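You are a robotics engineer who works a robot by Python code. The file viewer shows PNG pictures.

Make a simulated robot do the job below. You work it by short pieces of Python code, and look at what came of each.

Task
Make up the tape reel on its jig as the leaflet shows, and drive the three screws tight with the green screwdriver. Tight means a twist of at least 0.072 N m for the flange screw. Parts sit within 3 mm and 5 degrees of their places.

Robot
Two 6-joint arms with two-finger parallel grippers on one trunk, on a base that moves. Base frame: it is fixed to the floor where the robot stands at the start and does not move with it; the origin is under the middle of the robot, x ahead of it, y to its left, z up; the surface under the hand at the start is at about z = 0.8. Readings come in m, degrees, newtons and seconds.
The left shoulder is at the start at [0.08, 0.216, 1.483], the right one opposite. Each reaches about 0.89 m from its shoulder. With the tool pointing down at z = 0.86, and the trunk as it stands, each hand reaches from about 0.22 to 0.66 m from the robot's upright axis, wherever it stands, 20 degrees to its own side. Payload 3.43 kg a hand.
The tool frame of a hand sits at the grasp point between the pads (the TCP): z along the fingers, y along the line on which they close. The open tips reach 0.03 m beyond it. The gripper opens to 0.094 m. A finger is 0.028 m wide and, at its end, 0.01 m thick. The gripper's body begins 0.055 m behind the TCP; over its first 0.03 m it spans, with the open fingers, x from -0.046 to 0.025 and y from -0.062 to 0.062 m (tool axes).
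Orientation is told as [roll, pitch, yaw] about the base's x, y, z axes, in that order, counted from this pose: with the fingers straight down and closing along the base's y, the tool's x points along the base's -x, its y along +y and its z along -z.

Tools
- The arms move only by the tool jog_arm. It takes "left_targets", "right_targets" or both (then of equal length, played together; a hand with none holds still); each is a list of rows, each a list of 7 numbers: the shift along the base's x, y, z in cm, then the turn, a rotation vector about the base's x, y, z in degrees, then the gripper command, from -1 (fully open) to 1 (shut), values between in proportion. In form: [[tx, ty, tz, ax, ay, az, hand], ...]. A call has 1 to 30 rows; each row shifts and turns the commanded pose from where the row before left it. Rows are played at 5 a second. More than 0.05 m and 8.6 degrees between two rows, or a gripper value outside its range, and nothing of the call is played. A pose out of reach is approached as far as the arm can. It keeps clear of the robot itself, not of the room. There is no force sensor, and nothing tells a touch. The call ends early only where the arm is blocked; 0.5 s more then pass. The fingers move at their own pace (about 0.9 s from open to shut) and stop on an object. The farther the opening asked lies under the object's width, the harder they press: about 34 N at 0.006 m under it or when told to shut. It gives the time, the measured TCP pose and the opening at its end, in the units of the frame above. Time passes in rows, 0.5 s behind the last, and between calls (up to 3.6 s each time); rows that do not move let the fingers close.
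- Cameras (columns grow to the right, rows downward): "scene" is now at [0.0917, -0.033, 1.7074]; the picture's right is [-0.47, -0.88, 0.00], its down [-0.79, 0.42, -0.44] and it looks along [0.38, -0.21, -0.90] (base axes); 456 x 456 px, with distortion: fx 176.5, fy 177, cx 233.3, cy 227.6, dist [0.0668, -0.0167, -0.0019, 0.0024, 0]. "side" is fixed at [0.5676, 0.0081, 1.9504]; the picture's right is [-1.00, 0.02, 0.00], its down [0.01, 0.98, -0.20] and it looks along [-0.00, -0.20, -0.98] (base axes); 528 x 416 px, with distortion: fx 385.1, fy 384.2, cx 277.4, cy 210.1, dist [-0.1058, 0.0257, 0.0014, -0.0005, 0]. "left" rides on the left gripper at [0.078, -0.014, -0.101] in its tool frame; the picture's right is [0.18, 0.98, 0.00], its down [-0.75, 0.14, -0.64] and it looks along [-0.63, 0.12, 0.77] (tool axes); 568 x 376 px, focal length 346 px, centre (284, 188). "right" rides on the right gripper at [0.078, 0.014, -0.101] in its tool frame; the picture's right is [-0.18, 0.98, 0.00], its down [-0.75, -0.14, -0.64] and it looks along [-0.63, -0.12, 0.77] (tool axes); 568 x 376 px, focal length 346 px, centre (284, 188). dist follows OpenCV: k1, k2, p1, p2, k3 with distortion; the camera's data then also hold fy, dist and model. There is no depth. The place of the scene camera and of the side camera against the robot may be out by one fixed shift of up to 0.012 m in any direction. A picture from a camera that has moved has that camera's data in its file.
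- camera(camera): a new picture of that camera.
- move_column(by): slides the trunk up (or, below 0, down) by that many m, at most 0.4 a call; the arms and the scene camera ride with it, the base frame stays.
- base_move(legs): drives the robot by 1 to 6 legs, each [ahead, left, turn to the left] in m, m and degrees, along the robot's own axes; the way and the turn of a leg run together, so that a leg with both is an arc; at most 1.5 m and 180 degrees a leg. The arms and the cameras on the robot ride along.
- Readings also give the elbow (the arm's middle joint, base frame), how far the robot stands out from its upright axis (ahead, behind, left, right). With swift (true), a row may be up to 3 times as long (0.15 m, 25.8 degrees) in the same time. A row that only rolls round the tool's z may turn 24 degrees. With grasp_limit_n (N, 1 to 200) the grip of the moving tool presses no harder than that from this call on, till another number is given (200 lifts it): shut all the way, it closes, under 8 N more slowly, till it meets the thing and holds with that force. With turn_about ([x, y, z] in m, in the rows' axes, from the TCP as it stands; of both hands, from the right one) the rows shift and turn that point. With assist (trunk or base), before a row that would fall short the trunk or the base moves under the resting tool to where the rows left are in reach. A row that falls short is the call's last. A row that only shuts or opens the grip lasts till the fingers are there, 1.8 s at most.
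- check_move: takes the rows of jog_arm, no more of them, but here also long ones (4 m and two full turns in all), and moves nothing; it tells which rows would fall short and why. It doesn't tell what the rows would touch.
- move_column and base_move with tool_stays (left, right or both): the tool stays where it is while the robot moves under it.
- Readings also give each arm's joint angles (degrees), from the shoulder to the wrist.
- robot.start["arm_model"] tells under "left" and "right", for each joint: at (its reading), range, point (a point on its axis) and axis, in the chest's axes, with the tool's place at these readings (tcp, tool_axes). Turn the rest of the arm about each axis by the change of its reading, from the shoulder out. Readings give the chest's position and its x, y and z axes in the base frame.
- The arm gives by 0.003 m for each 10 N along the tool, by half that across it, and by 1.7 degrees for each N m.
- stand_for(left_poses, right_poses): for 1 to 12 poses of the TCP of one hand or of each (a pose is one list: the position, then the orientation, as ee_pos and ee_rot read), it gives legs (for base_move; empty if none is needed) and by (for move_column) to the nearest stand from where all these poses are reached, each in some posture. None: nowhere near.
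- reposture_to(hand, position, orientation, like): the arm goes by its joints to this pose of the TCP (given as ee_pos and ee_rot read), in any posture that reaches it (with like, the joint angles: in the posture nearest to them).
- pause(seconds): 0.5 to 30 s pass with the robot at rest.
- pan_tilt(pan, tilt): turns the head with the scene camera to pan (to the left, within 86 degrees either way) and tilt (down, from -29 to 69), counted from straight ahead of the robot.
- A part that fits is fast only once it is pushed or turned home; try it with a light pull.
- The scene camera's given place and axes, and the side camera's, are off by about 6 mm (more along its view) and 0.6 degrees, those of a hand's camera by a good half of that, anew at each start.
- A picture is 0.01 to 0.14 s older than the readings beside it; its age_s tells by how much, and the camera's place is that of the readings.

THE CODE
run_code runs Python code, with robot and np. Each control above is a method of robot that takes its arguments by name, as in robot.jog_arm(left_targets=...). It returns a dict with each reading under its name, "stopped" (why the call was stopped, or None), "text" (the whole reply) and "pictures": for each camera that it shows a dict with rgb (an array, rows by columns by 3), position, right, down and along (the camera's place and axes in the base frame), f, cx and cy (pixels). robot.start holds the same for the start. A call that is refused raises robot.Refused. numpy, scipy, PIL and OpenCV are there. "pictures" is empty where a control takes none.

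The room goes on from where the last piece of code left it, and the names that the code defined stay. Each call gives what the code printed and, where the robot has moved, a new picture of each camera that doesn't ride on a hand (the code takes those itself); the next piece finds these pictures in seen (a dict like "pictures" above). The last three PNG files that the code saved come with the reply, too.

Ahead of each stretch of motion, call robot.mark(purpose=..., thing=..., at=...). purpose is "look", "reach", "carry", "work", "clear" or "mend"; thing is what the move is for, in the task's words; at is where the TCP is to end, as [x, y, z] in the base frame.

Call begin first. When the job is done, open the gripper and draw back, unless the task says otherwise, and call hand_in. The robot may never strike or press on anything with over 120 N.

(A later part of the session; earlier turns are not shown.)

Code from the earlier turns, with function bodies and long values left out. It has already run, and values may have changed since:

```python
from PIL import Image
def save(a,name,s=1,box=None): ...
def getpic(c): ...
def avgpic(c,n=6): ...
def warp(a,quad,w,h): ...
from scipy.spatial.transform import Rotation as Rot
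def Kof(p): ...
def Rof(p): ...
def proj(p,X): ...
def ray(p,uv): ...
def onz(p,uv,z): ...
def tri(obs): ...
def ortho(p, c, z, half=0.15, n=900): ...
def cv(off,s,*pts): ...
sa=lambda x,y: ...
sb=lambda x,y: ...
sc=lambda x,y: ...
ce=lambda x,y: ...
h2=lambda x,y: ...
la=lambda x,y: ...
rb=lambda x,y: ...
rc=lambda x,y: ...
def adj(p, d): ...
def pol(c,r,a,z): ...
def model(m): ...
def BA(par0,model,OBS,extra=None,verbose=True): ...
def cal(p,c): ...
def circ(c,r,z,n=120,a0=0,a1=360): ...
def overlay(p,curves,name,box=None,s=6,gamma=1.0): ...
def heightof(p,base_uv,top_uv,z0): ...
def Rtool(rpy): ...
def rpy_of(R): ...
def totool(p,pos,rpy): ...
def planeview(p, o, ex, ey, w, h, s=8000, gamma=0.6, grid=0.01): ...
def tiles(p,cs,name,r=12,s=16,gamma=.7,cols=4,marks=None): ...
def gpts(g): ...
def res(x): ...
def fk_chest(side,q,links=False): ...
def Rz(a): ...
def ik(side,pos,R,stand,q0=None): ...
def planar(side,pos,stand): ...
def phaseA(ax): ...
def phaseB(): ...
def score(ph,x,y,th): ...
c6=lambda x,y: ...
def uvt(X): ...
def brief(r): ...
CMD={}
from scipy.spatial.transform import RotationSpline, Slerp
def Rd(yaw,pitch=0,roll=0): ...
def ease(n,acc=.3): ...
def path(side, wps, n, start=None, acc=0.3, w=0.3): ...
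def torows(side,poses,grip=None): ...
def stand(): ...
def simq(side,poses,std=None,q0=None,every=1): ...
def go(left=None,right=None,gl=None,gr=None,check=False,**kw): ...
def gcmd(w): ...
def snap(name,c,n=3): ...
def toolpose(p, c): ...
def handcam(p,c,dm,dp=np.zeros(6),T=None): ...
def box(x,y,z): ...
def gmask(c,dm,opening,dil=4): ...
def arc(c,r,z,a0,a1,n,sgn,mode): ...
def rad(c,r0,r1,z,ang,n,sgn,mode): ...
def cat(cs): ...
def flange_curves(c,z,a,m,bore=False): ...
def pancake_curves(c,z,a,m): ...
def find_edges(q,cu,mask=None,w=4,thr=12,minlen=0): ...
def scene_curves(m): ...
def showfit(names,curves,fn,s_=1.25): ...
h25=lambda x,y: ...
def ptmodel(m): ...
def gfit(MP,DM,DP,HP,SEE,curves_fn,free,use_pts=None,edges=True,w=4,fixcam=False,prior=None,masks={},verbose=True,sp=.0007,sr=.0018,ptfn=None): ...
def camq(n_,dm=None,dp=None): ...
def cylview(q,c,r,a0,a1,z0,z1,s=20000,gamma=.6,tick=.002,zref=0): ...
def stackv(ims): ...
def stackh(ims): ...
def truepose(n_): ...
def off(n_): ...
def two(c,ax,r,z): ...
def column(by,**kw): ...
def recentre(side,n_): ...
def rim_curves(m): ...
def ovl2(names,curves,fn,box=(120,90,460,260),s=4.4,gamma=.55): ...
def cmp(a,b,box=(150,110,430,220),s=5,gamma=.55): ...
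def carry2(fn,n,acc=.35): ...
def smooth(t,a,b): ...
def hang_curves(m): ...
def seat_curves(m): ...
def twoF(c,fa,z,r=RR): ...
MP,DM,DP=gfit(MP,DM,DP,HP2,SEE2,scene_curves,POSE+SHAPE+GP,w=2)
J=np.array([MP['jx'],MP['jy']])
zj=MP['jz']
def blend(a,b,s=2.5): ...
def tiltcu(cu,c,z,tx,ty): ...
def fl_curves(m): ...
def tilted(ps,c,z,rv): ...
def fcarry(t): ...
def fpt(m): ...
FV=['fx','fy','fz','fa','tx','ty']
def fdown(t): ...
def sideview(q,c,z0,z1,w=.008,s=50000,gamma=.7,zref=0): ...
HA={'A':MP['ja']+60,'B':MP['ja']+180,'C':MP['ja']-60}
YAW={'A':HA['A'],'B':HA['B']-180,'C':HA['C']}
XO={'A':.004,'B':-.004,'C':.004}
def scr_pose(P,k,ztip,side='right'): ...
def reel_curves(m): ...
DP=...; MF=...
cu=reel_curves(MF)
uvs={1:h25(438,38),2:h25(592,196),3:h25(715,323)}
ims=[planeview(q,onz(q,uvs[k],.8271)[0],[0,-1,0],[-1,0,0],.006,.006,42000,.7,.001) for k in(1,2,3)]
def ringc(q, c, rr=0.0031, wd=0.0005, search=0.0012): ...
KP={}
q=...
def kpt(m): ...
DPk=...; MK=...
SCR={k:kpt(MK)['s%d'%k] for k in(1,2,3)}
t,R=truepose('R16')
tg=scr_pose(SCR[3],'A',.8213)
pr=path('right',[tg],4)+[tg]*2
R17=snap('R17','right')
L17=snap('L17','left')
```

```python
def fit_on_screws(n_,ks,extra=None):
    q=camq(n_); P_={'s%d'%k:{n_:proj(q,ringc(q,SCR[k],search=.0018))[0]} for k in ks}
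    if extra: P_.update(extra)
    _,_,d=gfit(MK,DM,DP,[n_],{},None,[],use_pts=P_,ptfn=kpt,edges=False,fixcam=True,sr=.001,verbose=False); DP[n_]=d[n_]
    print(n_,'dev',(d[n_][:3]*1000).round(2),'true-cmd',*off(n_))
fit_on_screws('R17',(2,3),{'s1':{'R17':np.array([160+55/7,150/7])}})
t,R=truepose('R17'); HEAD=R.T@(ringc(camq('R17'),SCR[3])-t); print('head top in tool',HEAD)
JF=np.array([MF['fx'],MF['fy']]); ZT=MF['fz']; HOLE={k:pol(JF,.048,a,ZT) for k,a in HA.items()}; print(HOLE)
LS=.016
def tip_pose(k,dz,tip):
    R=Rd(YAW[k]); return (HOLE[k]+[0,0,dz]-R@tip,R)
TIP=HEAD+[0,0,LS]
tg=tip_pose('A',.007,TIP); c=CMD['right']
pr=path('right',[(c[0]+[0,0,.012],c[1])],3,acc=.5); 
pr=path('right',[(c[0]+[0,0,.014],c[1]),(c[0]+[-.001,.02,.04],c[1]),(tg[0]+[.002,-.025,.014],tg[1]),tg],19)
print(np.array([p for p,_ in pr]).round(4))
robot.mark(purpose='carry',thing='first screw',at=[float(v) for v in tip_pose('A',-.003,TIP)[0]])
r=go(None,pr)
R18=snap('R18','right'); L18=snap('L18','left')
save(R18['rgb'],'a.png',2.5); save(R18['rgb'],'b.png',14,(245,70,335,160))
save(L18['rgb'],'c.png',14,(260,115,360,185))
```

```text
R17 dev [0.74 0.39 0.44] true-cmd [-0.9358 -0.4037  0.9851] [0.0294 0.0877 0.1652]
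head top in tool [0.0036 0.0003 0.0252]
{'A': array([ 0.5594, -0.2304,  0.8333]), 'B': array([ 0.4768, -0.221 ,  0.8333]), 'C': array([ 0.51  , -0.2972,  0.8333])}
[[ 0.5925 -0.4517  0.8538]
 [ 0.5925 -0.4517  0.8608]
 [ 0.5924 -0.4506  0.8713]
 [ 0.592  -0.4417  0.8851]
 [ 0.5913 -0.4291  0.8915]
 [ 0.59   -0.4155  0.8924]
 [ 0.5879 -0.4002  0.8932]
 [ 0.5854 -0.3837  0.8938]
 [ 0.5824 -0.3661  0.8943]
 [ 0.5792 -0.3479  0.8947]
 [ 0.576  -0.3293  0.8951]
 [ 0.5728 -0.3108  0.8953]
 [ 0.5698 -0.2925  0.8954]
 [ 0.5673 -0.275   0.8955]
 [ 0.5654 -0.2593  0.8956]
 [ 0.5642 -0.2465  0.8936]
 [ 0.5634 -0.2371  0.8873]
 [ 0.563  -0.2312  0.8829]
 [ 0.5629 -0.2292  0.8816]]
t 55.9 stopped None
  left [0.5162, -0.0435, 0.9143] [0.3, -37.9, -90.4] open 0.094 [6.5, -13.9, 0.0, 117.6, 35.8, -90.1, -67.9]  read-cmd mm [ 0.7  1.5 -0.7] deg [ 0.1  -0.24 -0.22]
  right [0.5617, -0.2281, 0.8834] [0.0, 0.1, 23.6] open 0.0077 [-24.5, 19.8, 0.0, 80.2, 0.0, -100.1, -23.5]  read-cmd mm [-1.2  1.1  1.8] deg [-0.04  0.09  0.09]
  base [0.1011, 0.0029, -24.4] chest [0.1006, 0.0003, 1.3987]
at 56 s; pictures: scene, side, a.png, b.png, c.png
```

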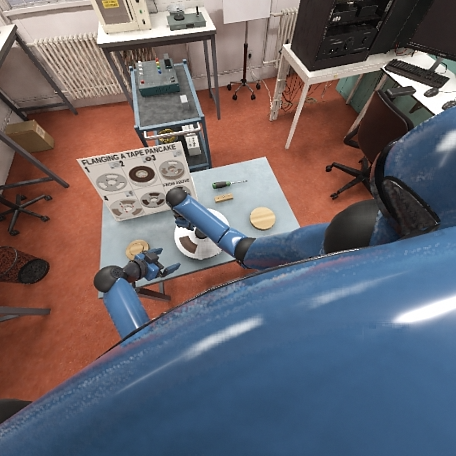

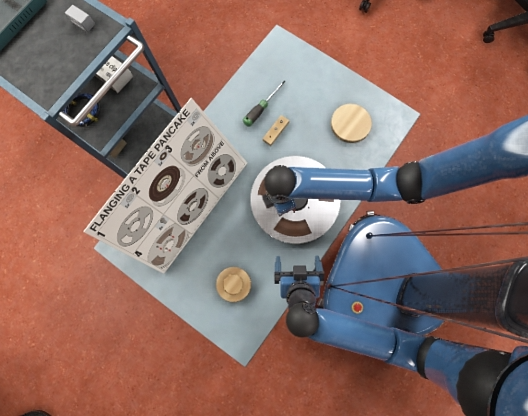

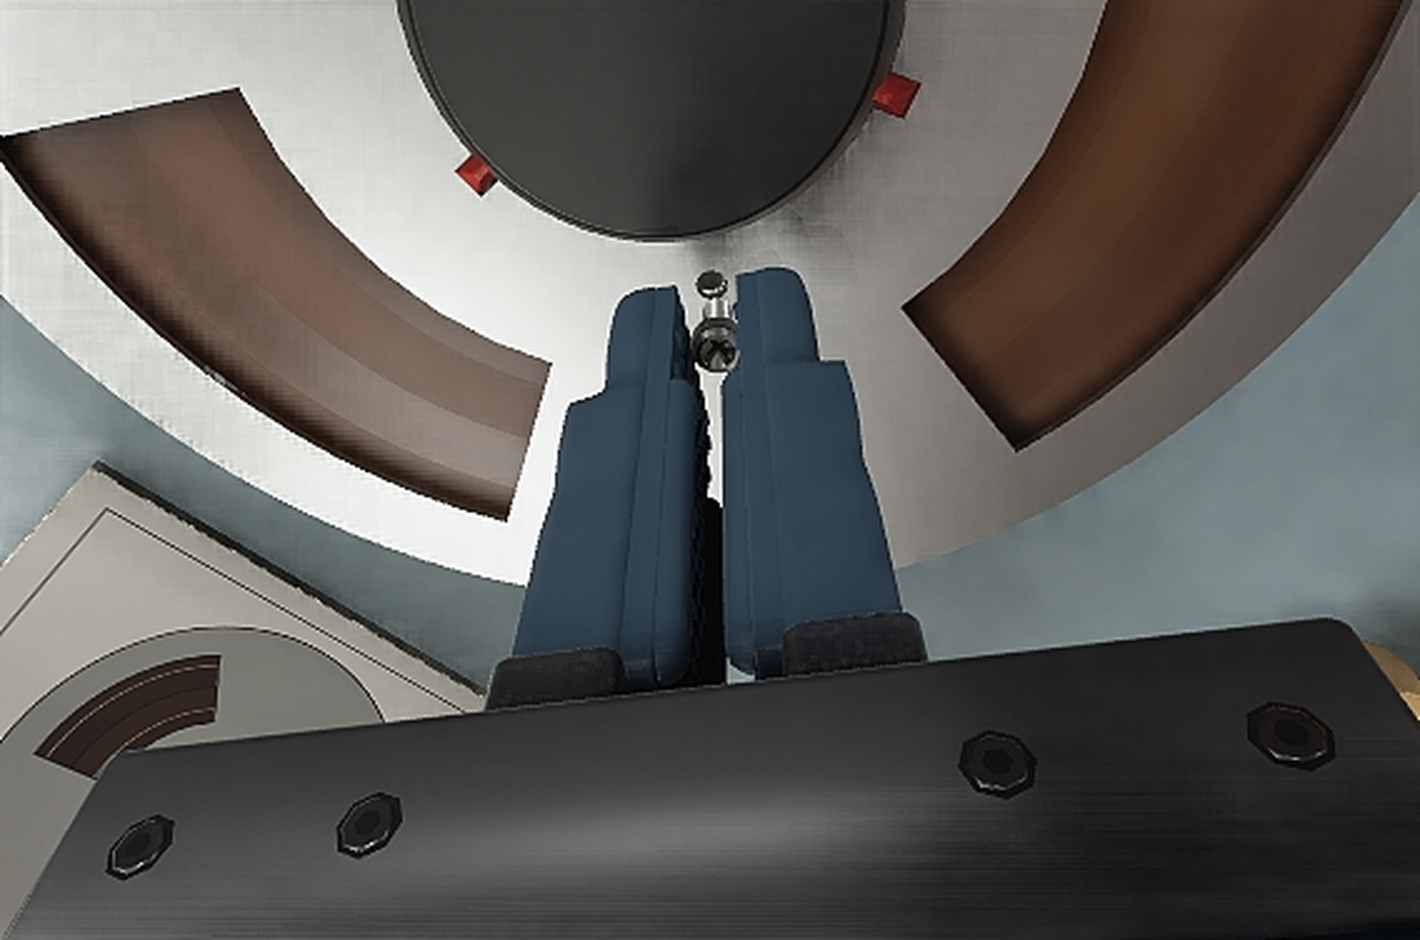

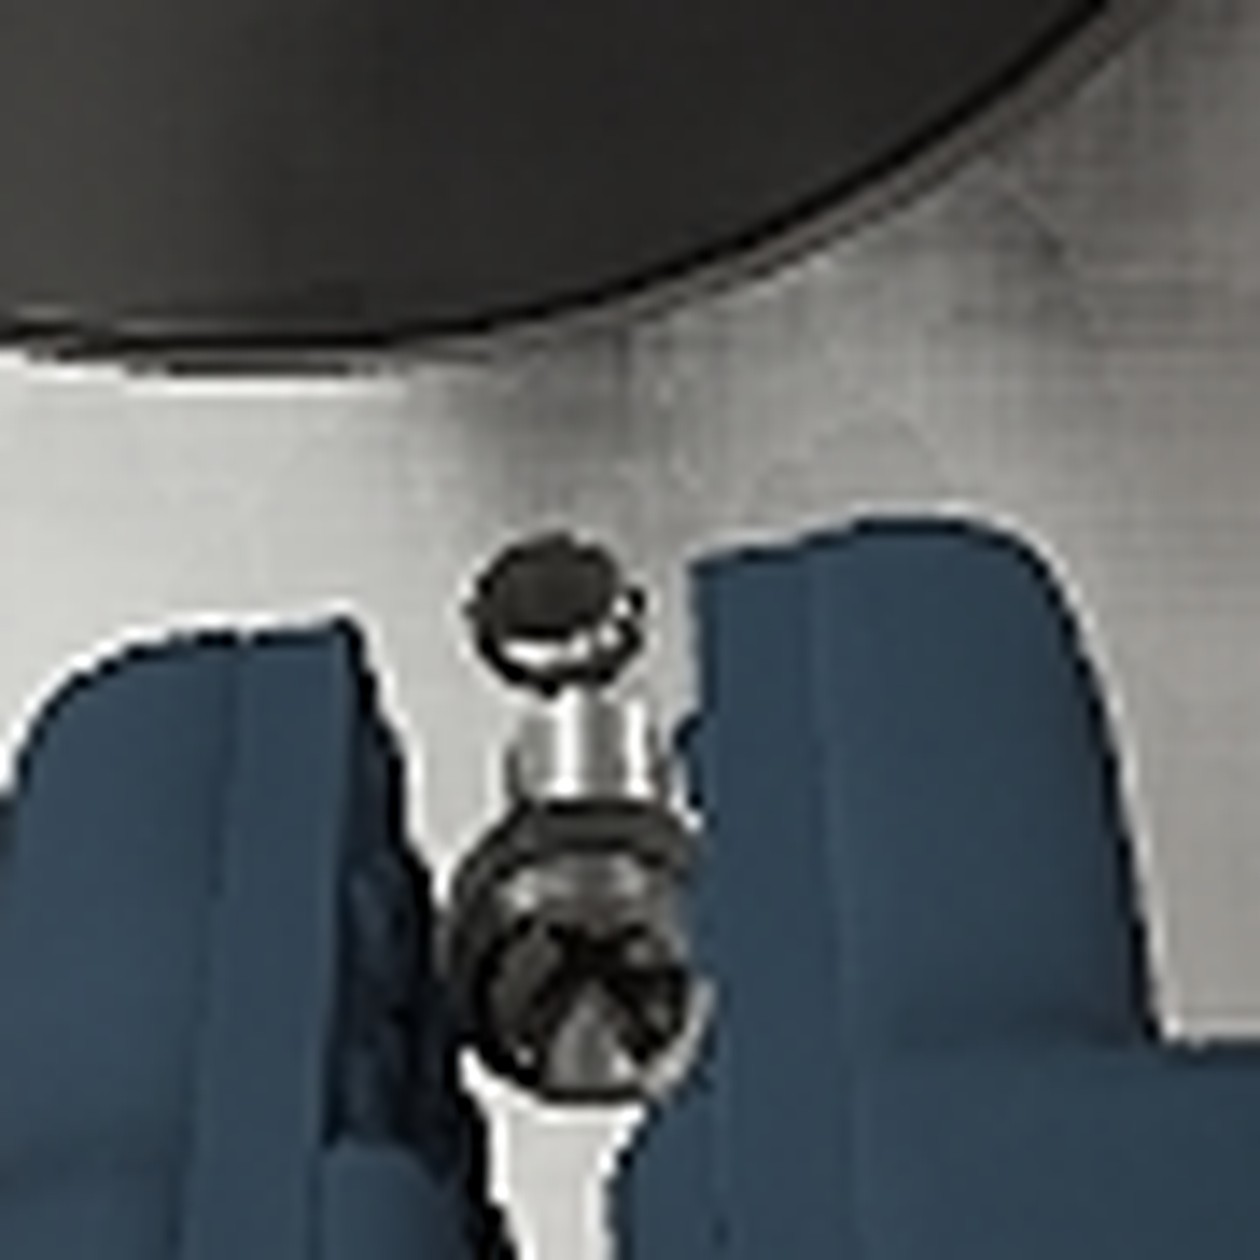

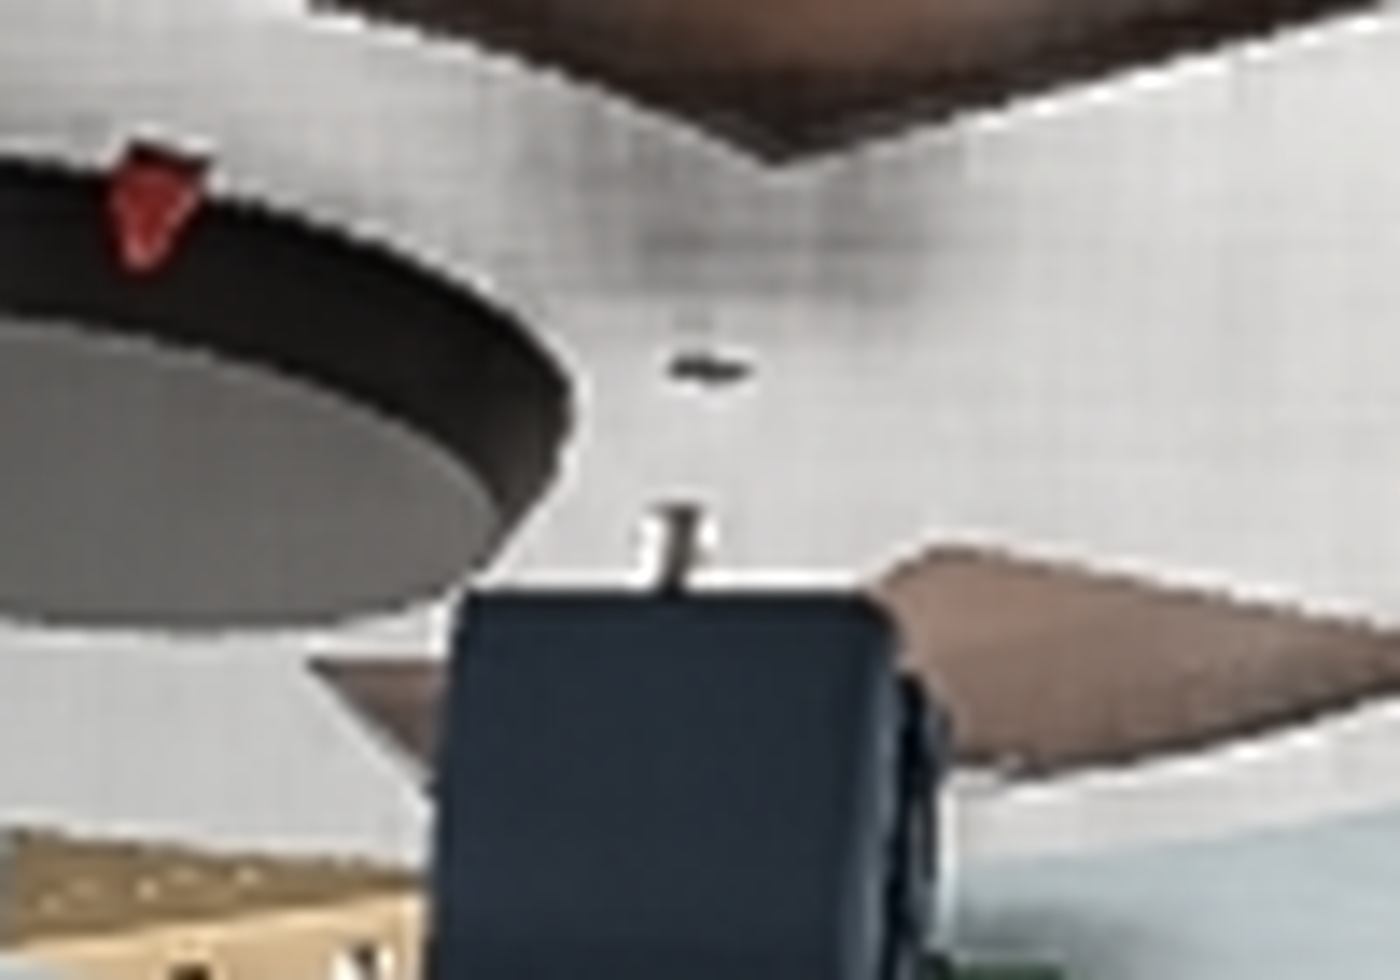

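```python
MF.update(tx=0.,ty=0.)
def reelfit(names,free=[],parts='FS',verbose=True,ws=(4,2),masks={}):
    global DP,MF
    for w in ws:
        M_,_,DP=gfit(MF,DM,DP,names,{n_:parts for n_ in names},reel_curves,free,fixcam=True,w=w,verbose=verbose and w==ws[-1],sr=.002,masks=masks)
    if free: MF=M_
reelfit(['R18','L18'],parts='F')
print(off('R18'))
def screw_model(head,ax=np.array([0,0,-1.]),L=.016):
    u=np.cross(ax,[1,0,0]); u/=np.linalg.norm(u); v=np.cross(ax,u); a=np.linspace(0,2*np.pi,28,endpoint=False)[:,None]
    C=lambda d,r: head+d*ax+r*(np.cos(a)*u+np.sin(a)*v)
    return [C(0,.0031),np.r_[C(.0015,.0044),C(.0039,.0044)],C(L,.0024)]
t,R=truepose('R18'); hd=t+R@HEAD; print('head',hd,'tip-hole mm',(hd-[0,0,LS]-HOLE['A'])*1000)
cs=screw_model(hd)+[circ(HOLE['A'],.0029,ZT,28)]
overlay(camq('R18'),cs,'a.png',(265,100,305,155),22,.7); overlay(camq('L18'),cs,'b.png',(290,130,330,165),26,1)
```

```text
R18F:70/0.12  L18F:97/0.15  

R18 [ 0.23 -0.08 -0.24] [ 0.04 -0.01 -0.02]
L18 [-0.11 -0.28  0.48] [ 0.04  0.02 -0.  ]
(array([-1.2915,  0.8549,  1.6119]), array([0.0585, 0.0522, 0.0545]))
head [ 0.5581 -0.2295  0.858 ] tip-hole mm [-1.3134  0.8773  8.6138]
at 56 s; pictures: a.png, b.png
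```

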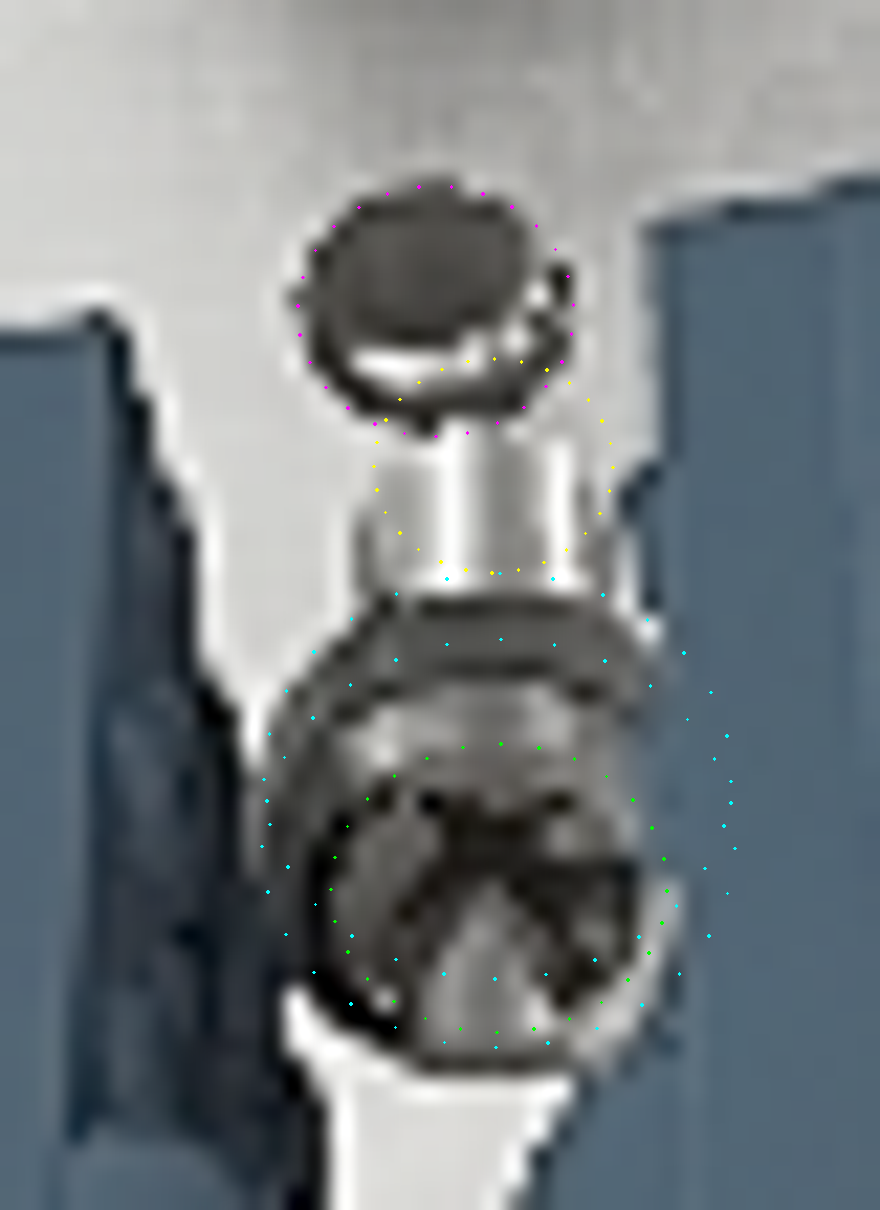

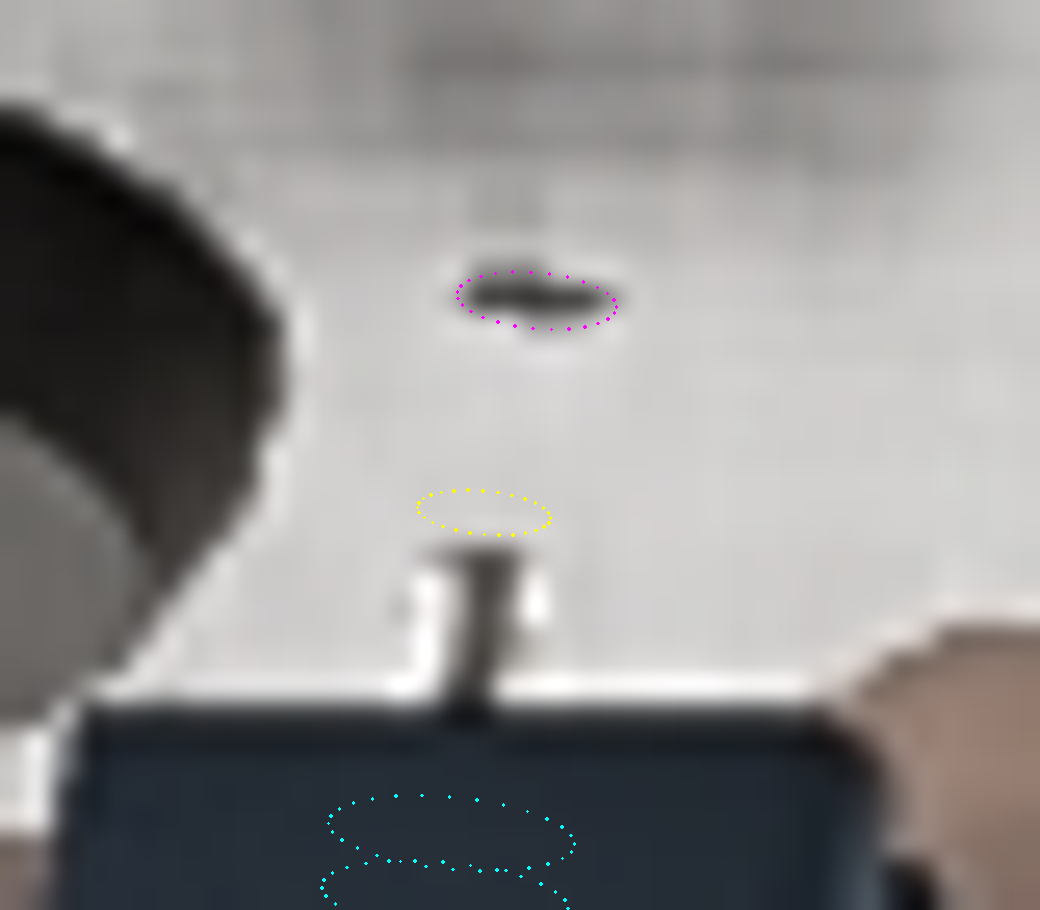

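```python
LS=.0138; HEAD=np.array([.0035,.00005,.0251]); TIP=HEAD+[0,0,LS]
recentre('right','R18')
def tip_err(n_,k):
    t,R=truepose(n_); e=t+R@TIP-HOLE[k]; print('tip-hole mm',(e*1000).round(2)); return e
def show_screw(nr,nl,k):
    t,R=truepose(nr); cs=screw_model(t+R@HEAD,R[:,2],LS)+[circ(HOLE[k],.0029,ZT,28)]; ims=[]
    for n_,hw,s_,g in((nr,(18,26),18,.7),(nl,(15,15),30,1)):
        if n_ is None: continue
        u=proj(camq(n_),(t+R@HEAD+HOLE[k])/2)[0].astype(int); b=(u[0]-hw[0],u[1]-hw[1],u[0]+hw[0],u[1]+hw[1])
        overlay(camq(n_),cs,'/tmp/t.bmp',b,s_,g); ims.append(np.array(Image.open('/tmp/t.bmp')))
    save(stackh(ims),'a.png')
tg=tip_pose('A',.0015,TIP); c=CMD['right']
r=go(None,path('right',[((tg[0]*[1,1,0])+[0,0,(tg[0][2]+c[0][2])/2],tg[1]),tg],4))
R19=snap('R19','right'); L19=snap('L19','left')
reelfit(['R19','L19'],parts='F'); e=tip_err('R19','A'); show_screw('R19','L19','A')
```

```text
t 57.0 stopped None
  left [0.5162, -0.0435, 0.9143] [0.3, -37.9, -90.4] open 0.094 [6.5, -13.9, 0.0, 117.6, 35.9, -90.1, -67.9]  read-cmd mm [ 0.7  1.5 -0.7] deg [ 0.1  -0.24 -0.22]
  right [0.5618, -0.2289, 0.8731] [0.1, 0.1, 23.6] open 0.0077 [-24.4, 20.0, 0.0, 78.1, 0.0, -98.2, -23.6]  read-cmd mm [-0.8  0.1 -0.6] deg [0.05 0.13 0.09]
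  base [0.1011, 0.0029, -24.4] chest [0.1006, 0.0003, 1.3987]
R19F:56/0.14  L19F:93/0.16  

R19 [-0.06 -0.56  0.87] [ 0.05 -0.06 -0.02]
L19 [-0.13 -0.34  0.43] [ 0.03  0.03 -0.  ]
tip-hole mm [ 0.19 -0.31  1.  ]
at 57 s; pictures: scene, side, a.png
```

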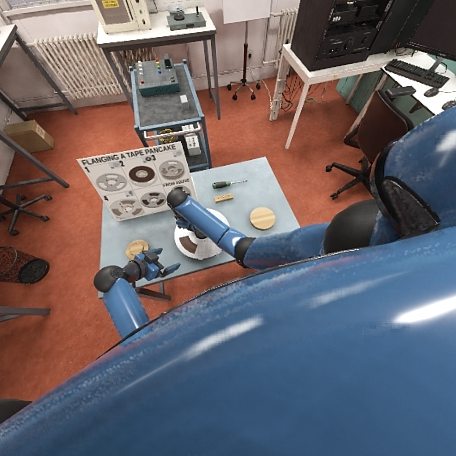

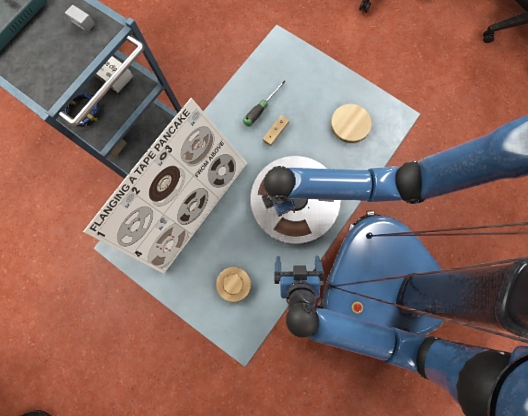

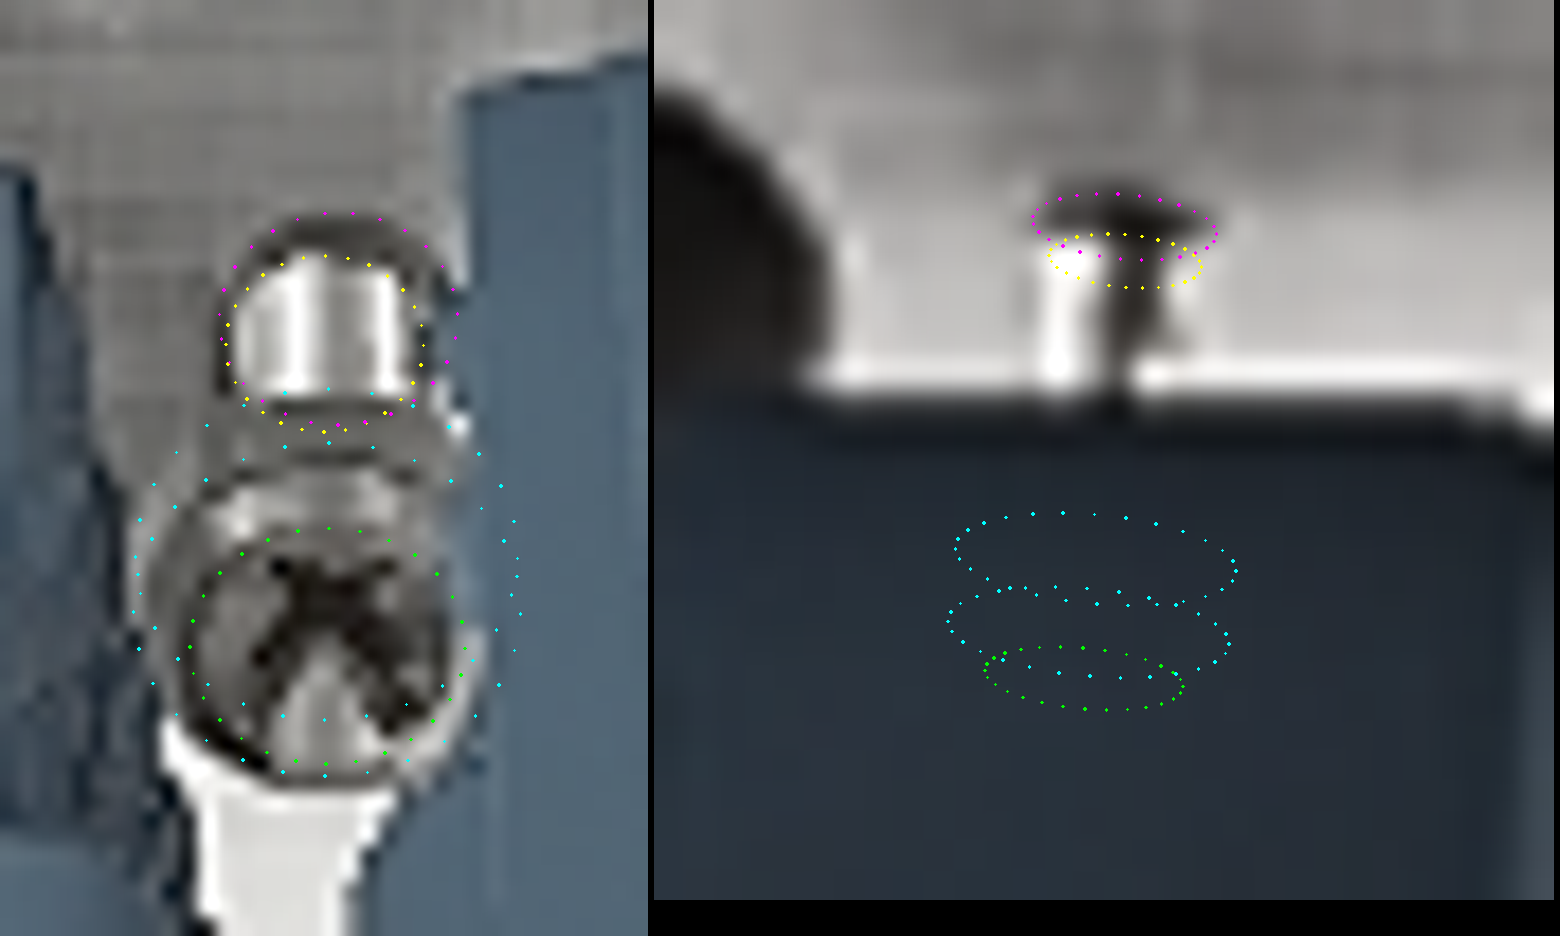

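```python
c=CMD['right']; tg=(c[0]+[-.0001,.00015,-.0055],c[1])
r=go(None,path('right',[tg],5))
R20=snap('R20','right'); L20=snap('L20','left')
reelfit(['R20','L20'],parts='F'); e=tip_err('R20','A'); show_screw('R20','L20','A')
```

```text
t 58.2 stopped None
  left [0.5161, -0.0435, 0.9144] [0.3, -37.9, -90.4] open 0.094 [6.5, -13.9, 0.0, 117.6, 35.9, -90.1, -67.9]  read-cmd mm [ 0.6  1.5 -0.6] deg [ 0.1  -0.24 -0.22]
  right [0.5627, -0.2287, 0.8679] [0.1, 0.1, 23.7] open 0.0077 [-24.3, 20.0, 0.0, 77.1, 0.1, -97.3, -23.7]  read-cmd mm [ 0.2  0.2 -0.3] deg [0.05 0.13 0.19]
  base [0.1011, 0.0029, -24.4] chest [0.1005, 0.0003, 1.3987]
R20F:55/0.10  L20F:89/0.15  

R20 [-0.17 -0.75  1.22] [ 0.07 -0.11 -0.08]
L20 [-0.14 -0.37  0.4 ] [ 0.03  0.02 -0.  ]
tip-hole mm [ 0.53 -0.71 -4.23]
at 58 s; pictures: scene, side, a.png
```

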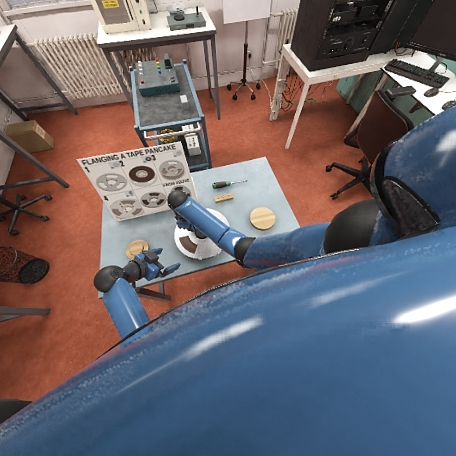

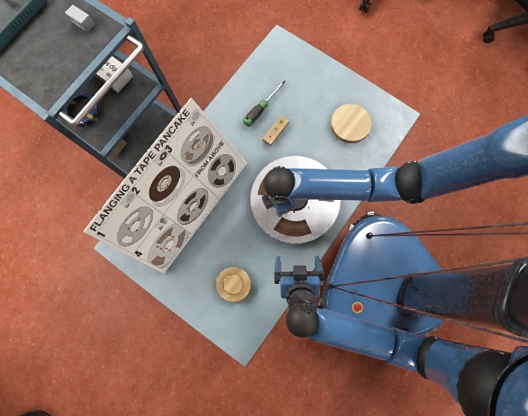

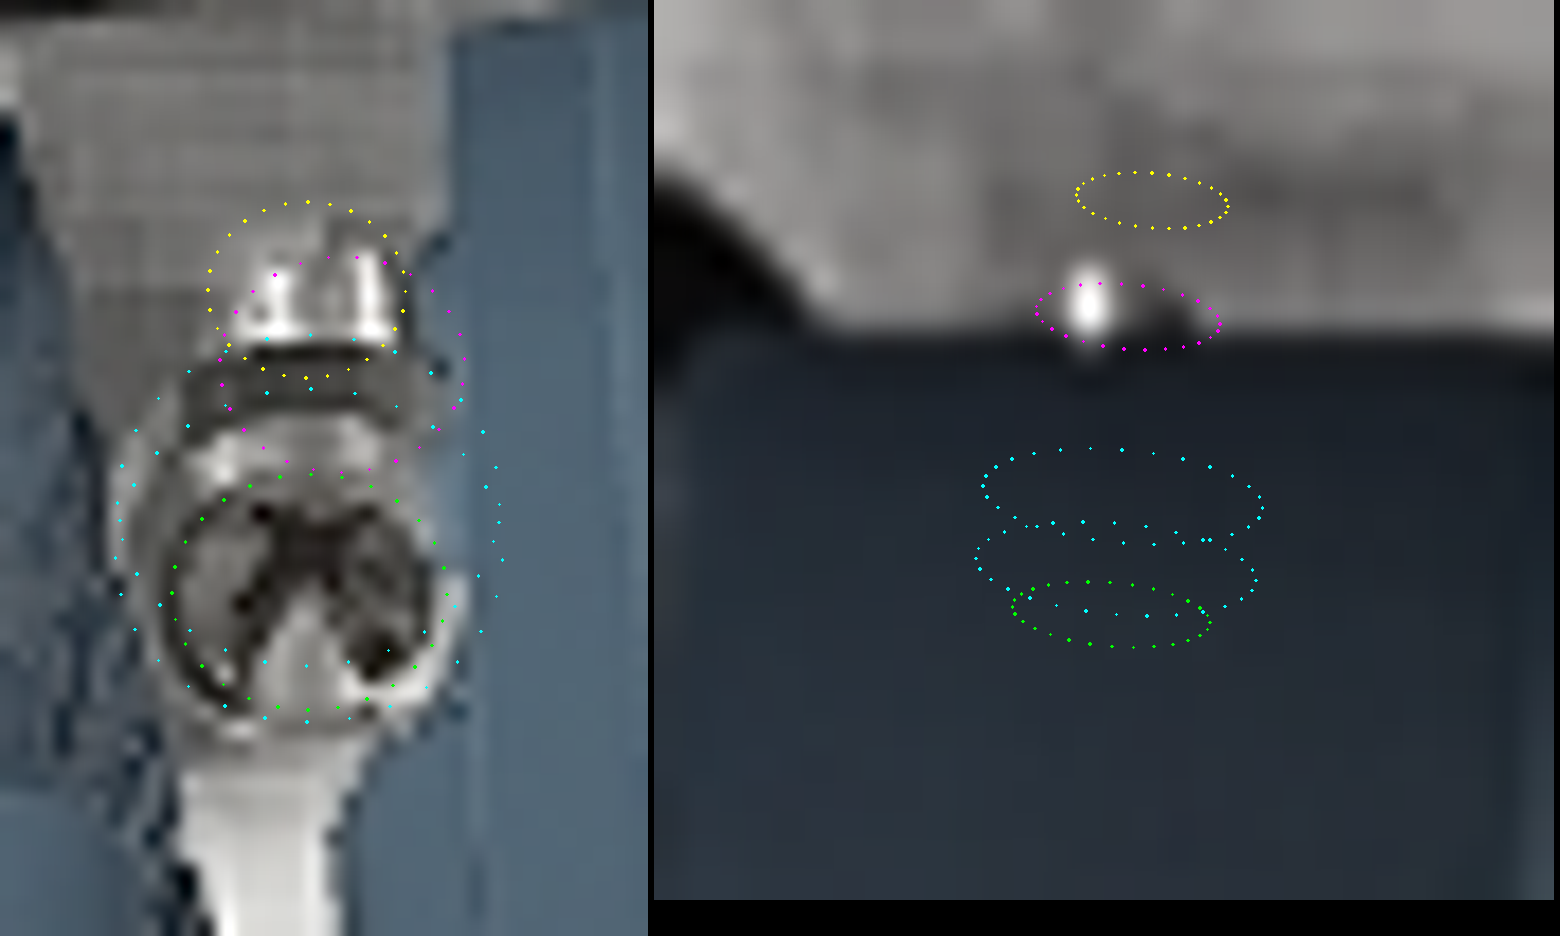

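```python
c=CMD['right']; tg=(c[0]+[-.0003,.0004,-.0015],c[1])
r=go(None,path('right',[tg],2))
R21=snap('R21','right'); L21=snap('L21','left')
reelfit(['R21','L21'],parts='F'); e=tip_err('R21','A'); show_screw('R21','L21','A')
```

```text
t 58.7 stopped None
  left [0.5162, -0.0434, 0.9143] [0.3, -37.9, -90.4] open 0.094 [6.5, -13.9, 0.0, 117.6, 35.9, -90.1, -67.9]  read-cmd mm [ 0.7  1.6 -0.7] deg [ 0.1  -0.24 -0.22]
  right [0.5638, -0.229, 0.8675] [0.0, 0.0, 23.7] open 0.0077 [-24.3, 19.9, 0.0, 77.1, 0.0, -97.0, -23.8]  read-cmd mm [ 1.6 -0.5  0.8] deg [0.   0.   0.19]
  base [0.1011, 0.0029, -24.4] chest [0.1008, 0.0003, 1.3986]
R21F:55/0.14  L21F:92/0.16  

R21 [-0.96 -0.26 -0.04] [ 0.11  0.03 -0.04]
L21 [-0.27 -0.47  0.48] [ 0.04  0.01 -0.02]
tip-hole mm [ 0.12 -0.89 -5.41]
at 59 s; pictures: scene, side, a.png
```

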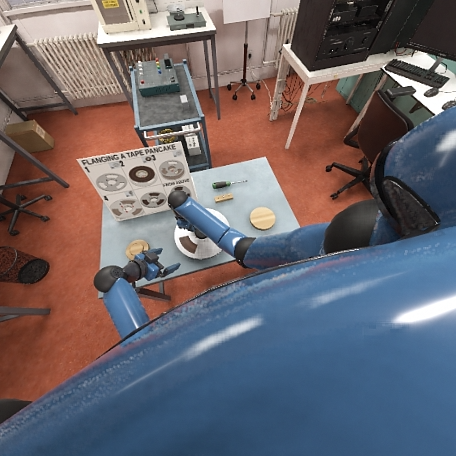

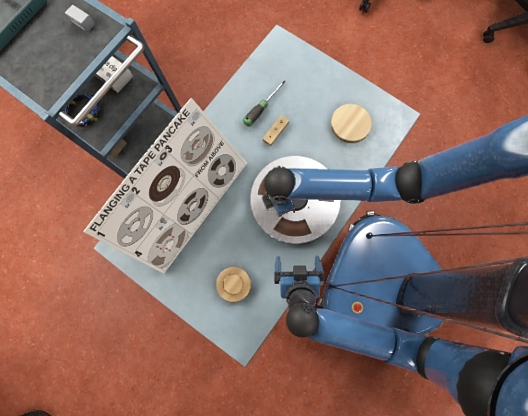

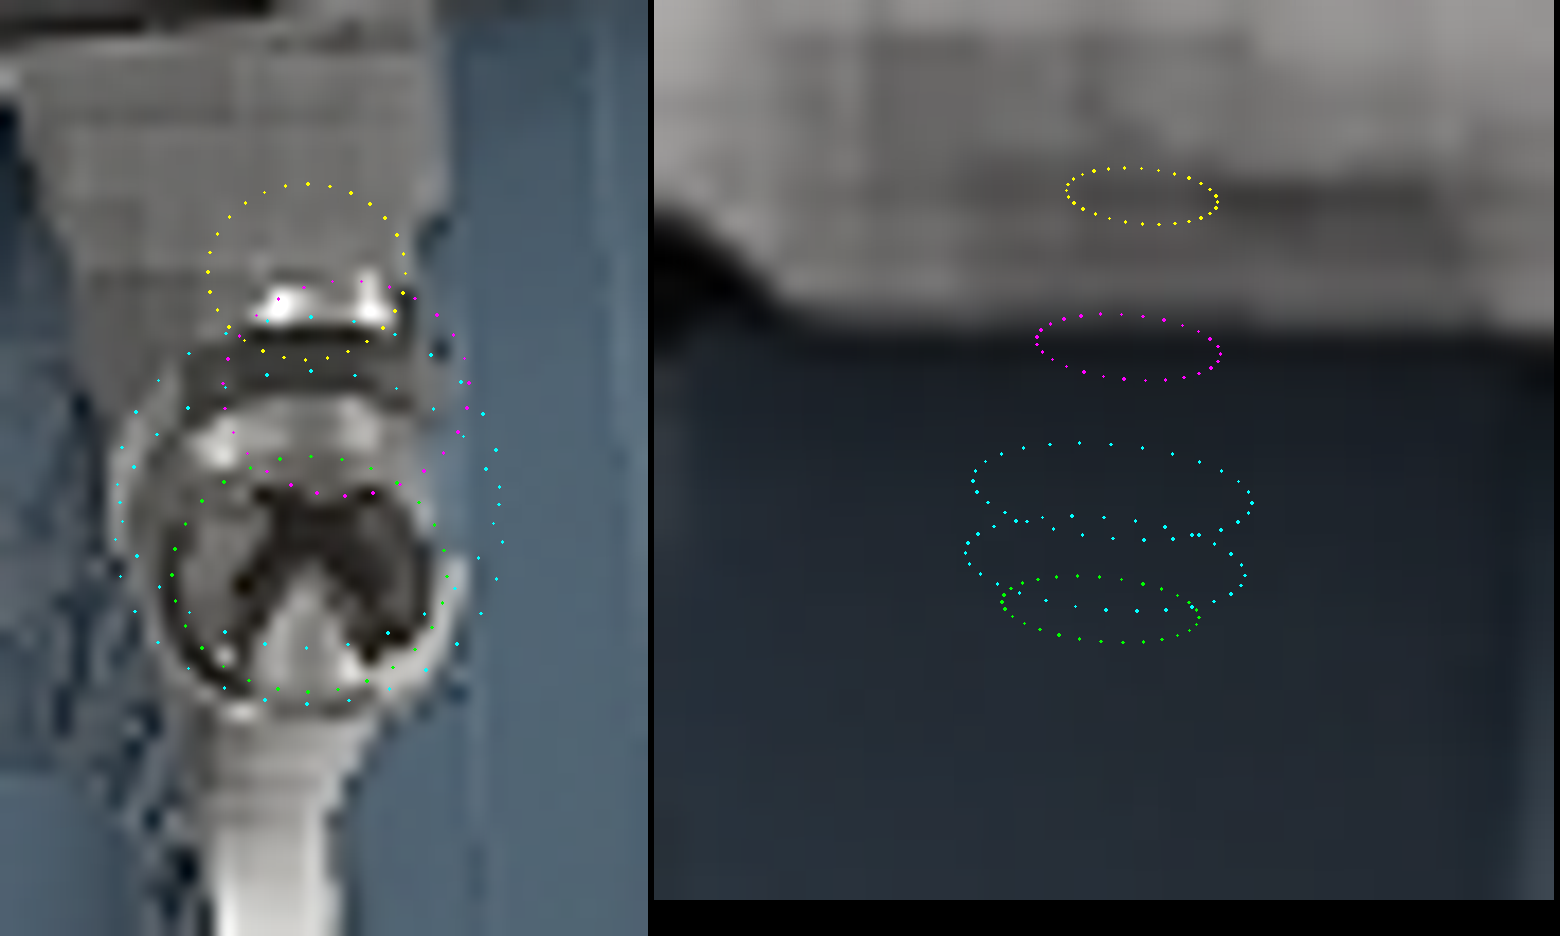

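```python
robot.mark(purpose='clear',thing='first screw',at=[float(v) for v in CMD['right'][0]+[0,0,.02]])
r=go(None,[CMD['right']],None,gcmd(.017),grasp_limit_n=6)
R22=snap('R22','right')
reelfit(['R22'],parts='F'); e=tip_err('R22','A'); show_screw('R22',None,'A')
save(R22['rgb'],'b.png',14,(245,90,335,170))
```

```text
t 59.5 stopped None
  left [0.5163, -0.0435, 0.9143] [0.3, -37.9, -90.4] open 0.094 [6.5, -13.9, 0.0, 117.6, 35.9, -90.1, -67.9]  read-cmd mm [ 0.8  1.5 -0.7] deg [ 0.1  -0.24 -0.22]
  right [0.5628, -0.2284, 0.8663] [-0.1, -0.2, 23.5] open 0.0171 [-24.4, 19.7, 0.0, 77.4, 0.0, -97.0, -23.4]  read-cmd mm [ 0.6  0.1 -0.4] deg [-0.01 -0.22 -0.01]
  base [0.1011, 0.0029, -24.4] chest [0.1008, 0.0003, 1.3987]
R22F:57/0.15  

R22 [-1.11 -0.57  0.42] [ 0.06 -0.03 -0.01]
tip-hole mm [-0.89 -0.27 -5.79]
at 60 s; pictures: scene, side, a.png, b.png
```

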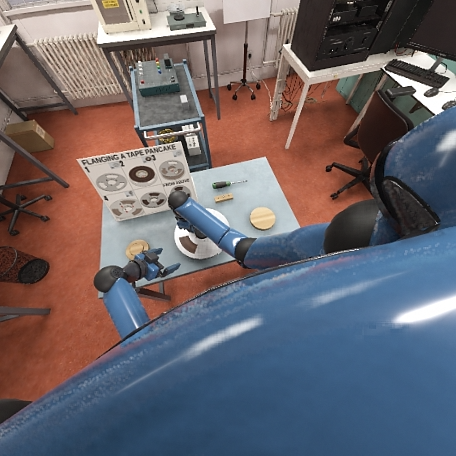

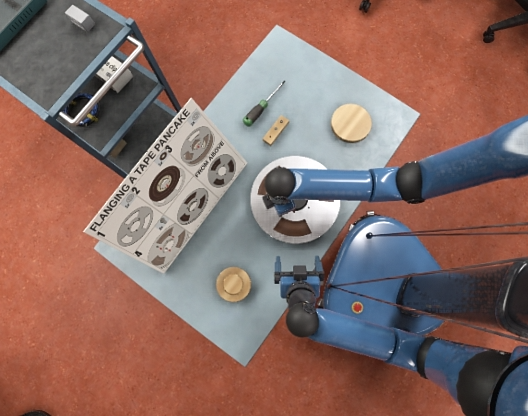

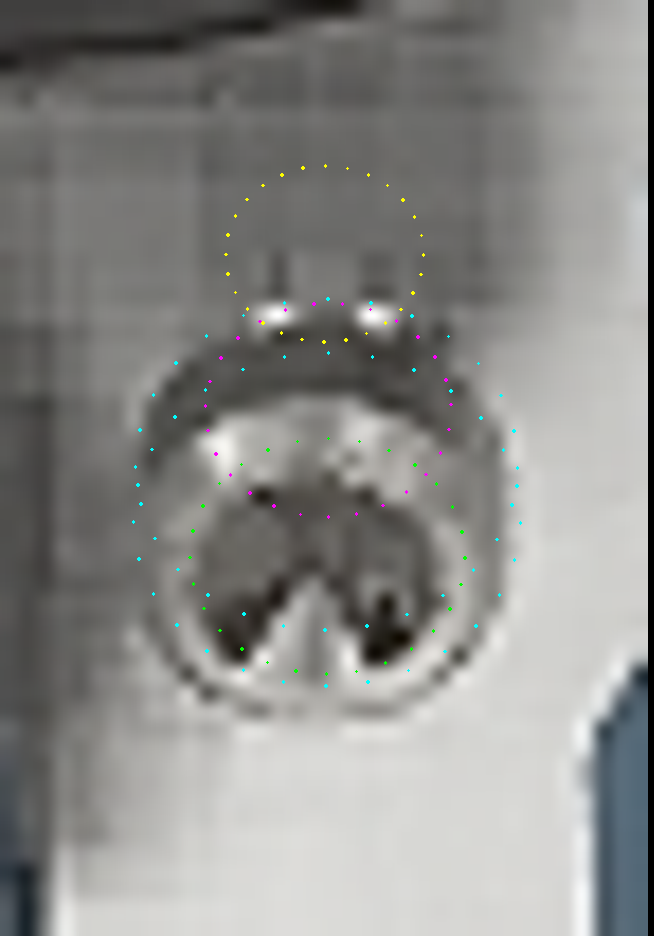

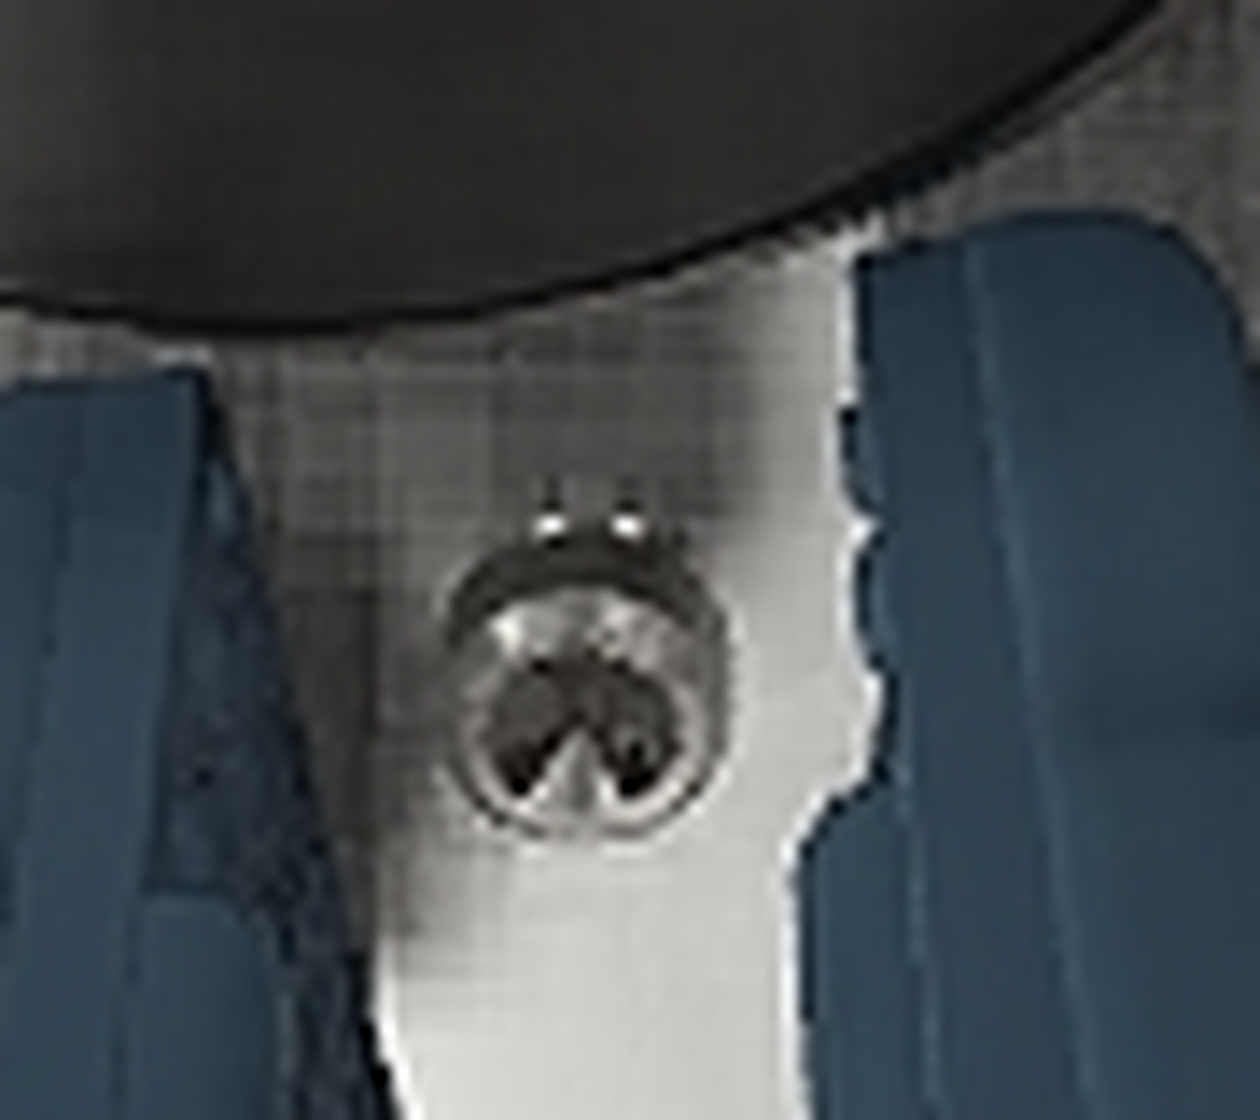

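```python
XO.update(B=-.005,C=.005)
def to_screw(k,hk,n=18):
    c=CMD['right']; pre=scr_pose(SCR[k],hk,.8335); d=pre[0]-c[0]; d[2]=0; u=d/np.linalg.norm(d)
    Rm_=Slerp([0,1],Rot.from_matrix([c[1],pre[1]]))
    pr=path('right',[(c[0]+[0,0,.013],c[1]),(c[0]+u*.02+[0,0,.027],Rm_(.06).as_matrix()),(pre[0]-u*.02+[0,0,.017],Rm_(.95).as_matrix()),pre],n)
    return pr,pre
pr,pre=to_screw(2,'B')
print(np.array([p for p,_ in pr]).round(4)[[0,1,2,3,4,-4,-3,-2,-1]])
robot.mark(purpose='reach',thing='second screw',at=[float(v) for v in scr_pose(SCR[2],'B',.8213)[0]])
r=go(None,pr)
R23=snap('R23','right'); L23=snap('L23','left')
save(R23['rgb'],'a.png',2.5); save(L23['rgb'],'b.png',14,(260,115,360,185))
fit_on_screws('R23',(1,2))
```

```text
[[ 0.5622 -0.2285  0.8711]
 [ 0.5622 -0.2286  0.8809]
 [ 0.5624 -0.2392  0.8911]
 [ 0.5628 -0.2558  0.8937]
 [ 0.5631 -0.2732  0.8936]
 [ 0.5666 -0.4539  0.8806]
 [ 0.5668 -0.4651  0.8734]
 [ 0.5669 -0.4721  0.8659]
 [ 0.567  -0.4745  0.8635]]
t 63.6 stopped None
  left [0.5161, -0.0435, 0.9143] [0.3, -37.9, -90.4] open 0.094 [6.5, -13.9, 0.0, 117.6, 35.9, -90.1, -67.9]  read-cmd mm [ 0.6  1.5 -0.7] deg [ 0.1  -0.24 -0.22]
  right [0.5682, -0.4766, 0.8629] [0.0, -0.2, -36.3] open 0.0173 [2.8, 32.2, 0.0, 56.8, 0.0, -88.8, 9.2]  read-cmd mm [ 1.2 -2.1 -0.6] deg [-0.12 -0.16  0.19]
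  base [0.1011, 0.0029, -24.4] chest [0.1006, 0.0002, 1.3987]
R23 dev [-1.38 -0.63 -0.17] true-cmd [ 0.1293 -2.6055 -0.726 ] [-0.1012 -0.1895  0.1588]
at 64 s; pictures: scene, side, a.png, b.png
```

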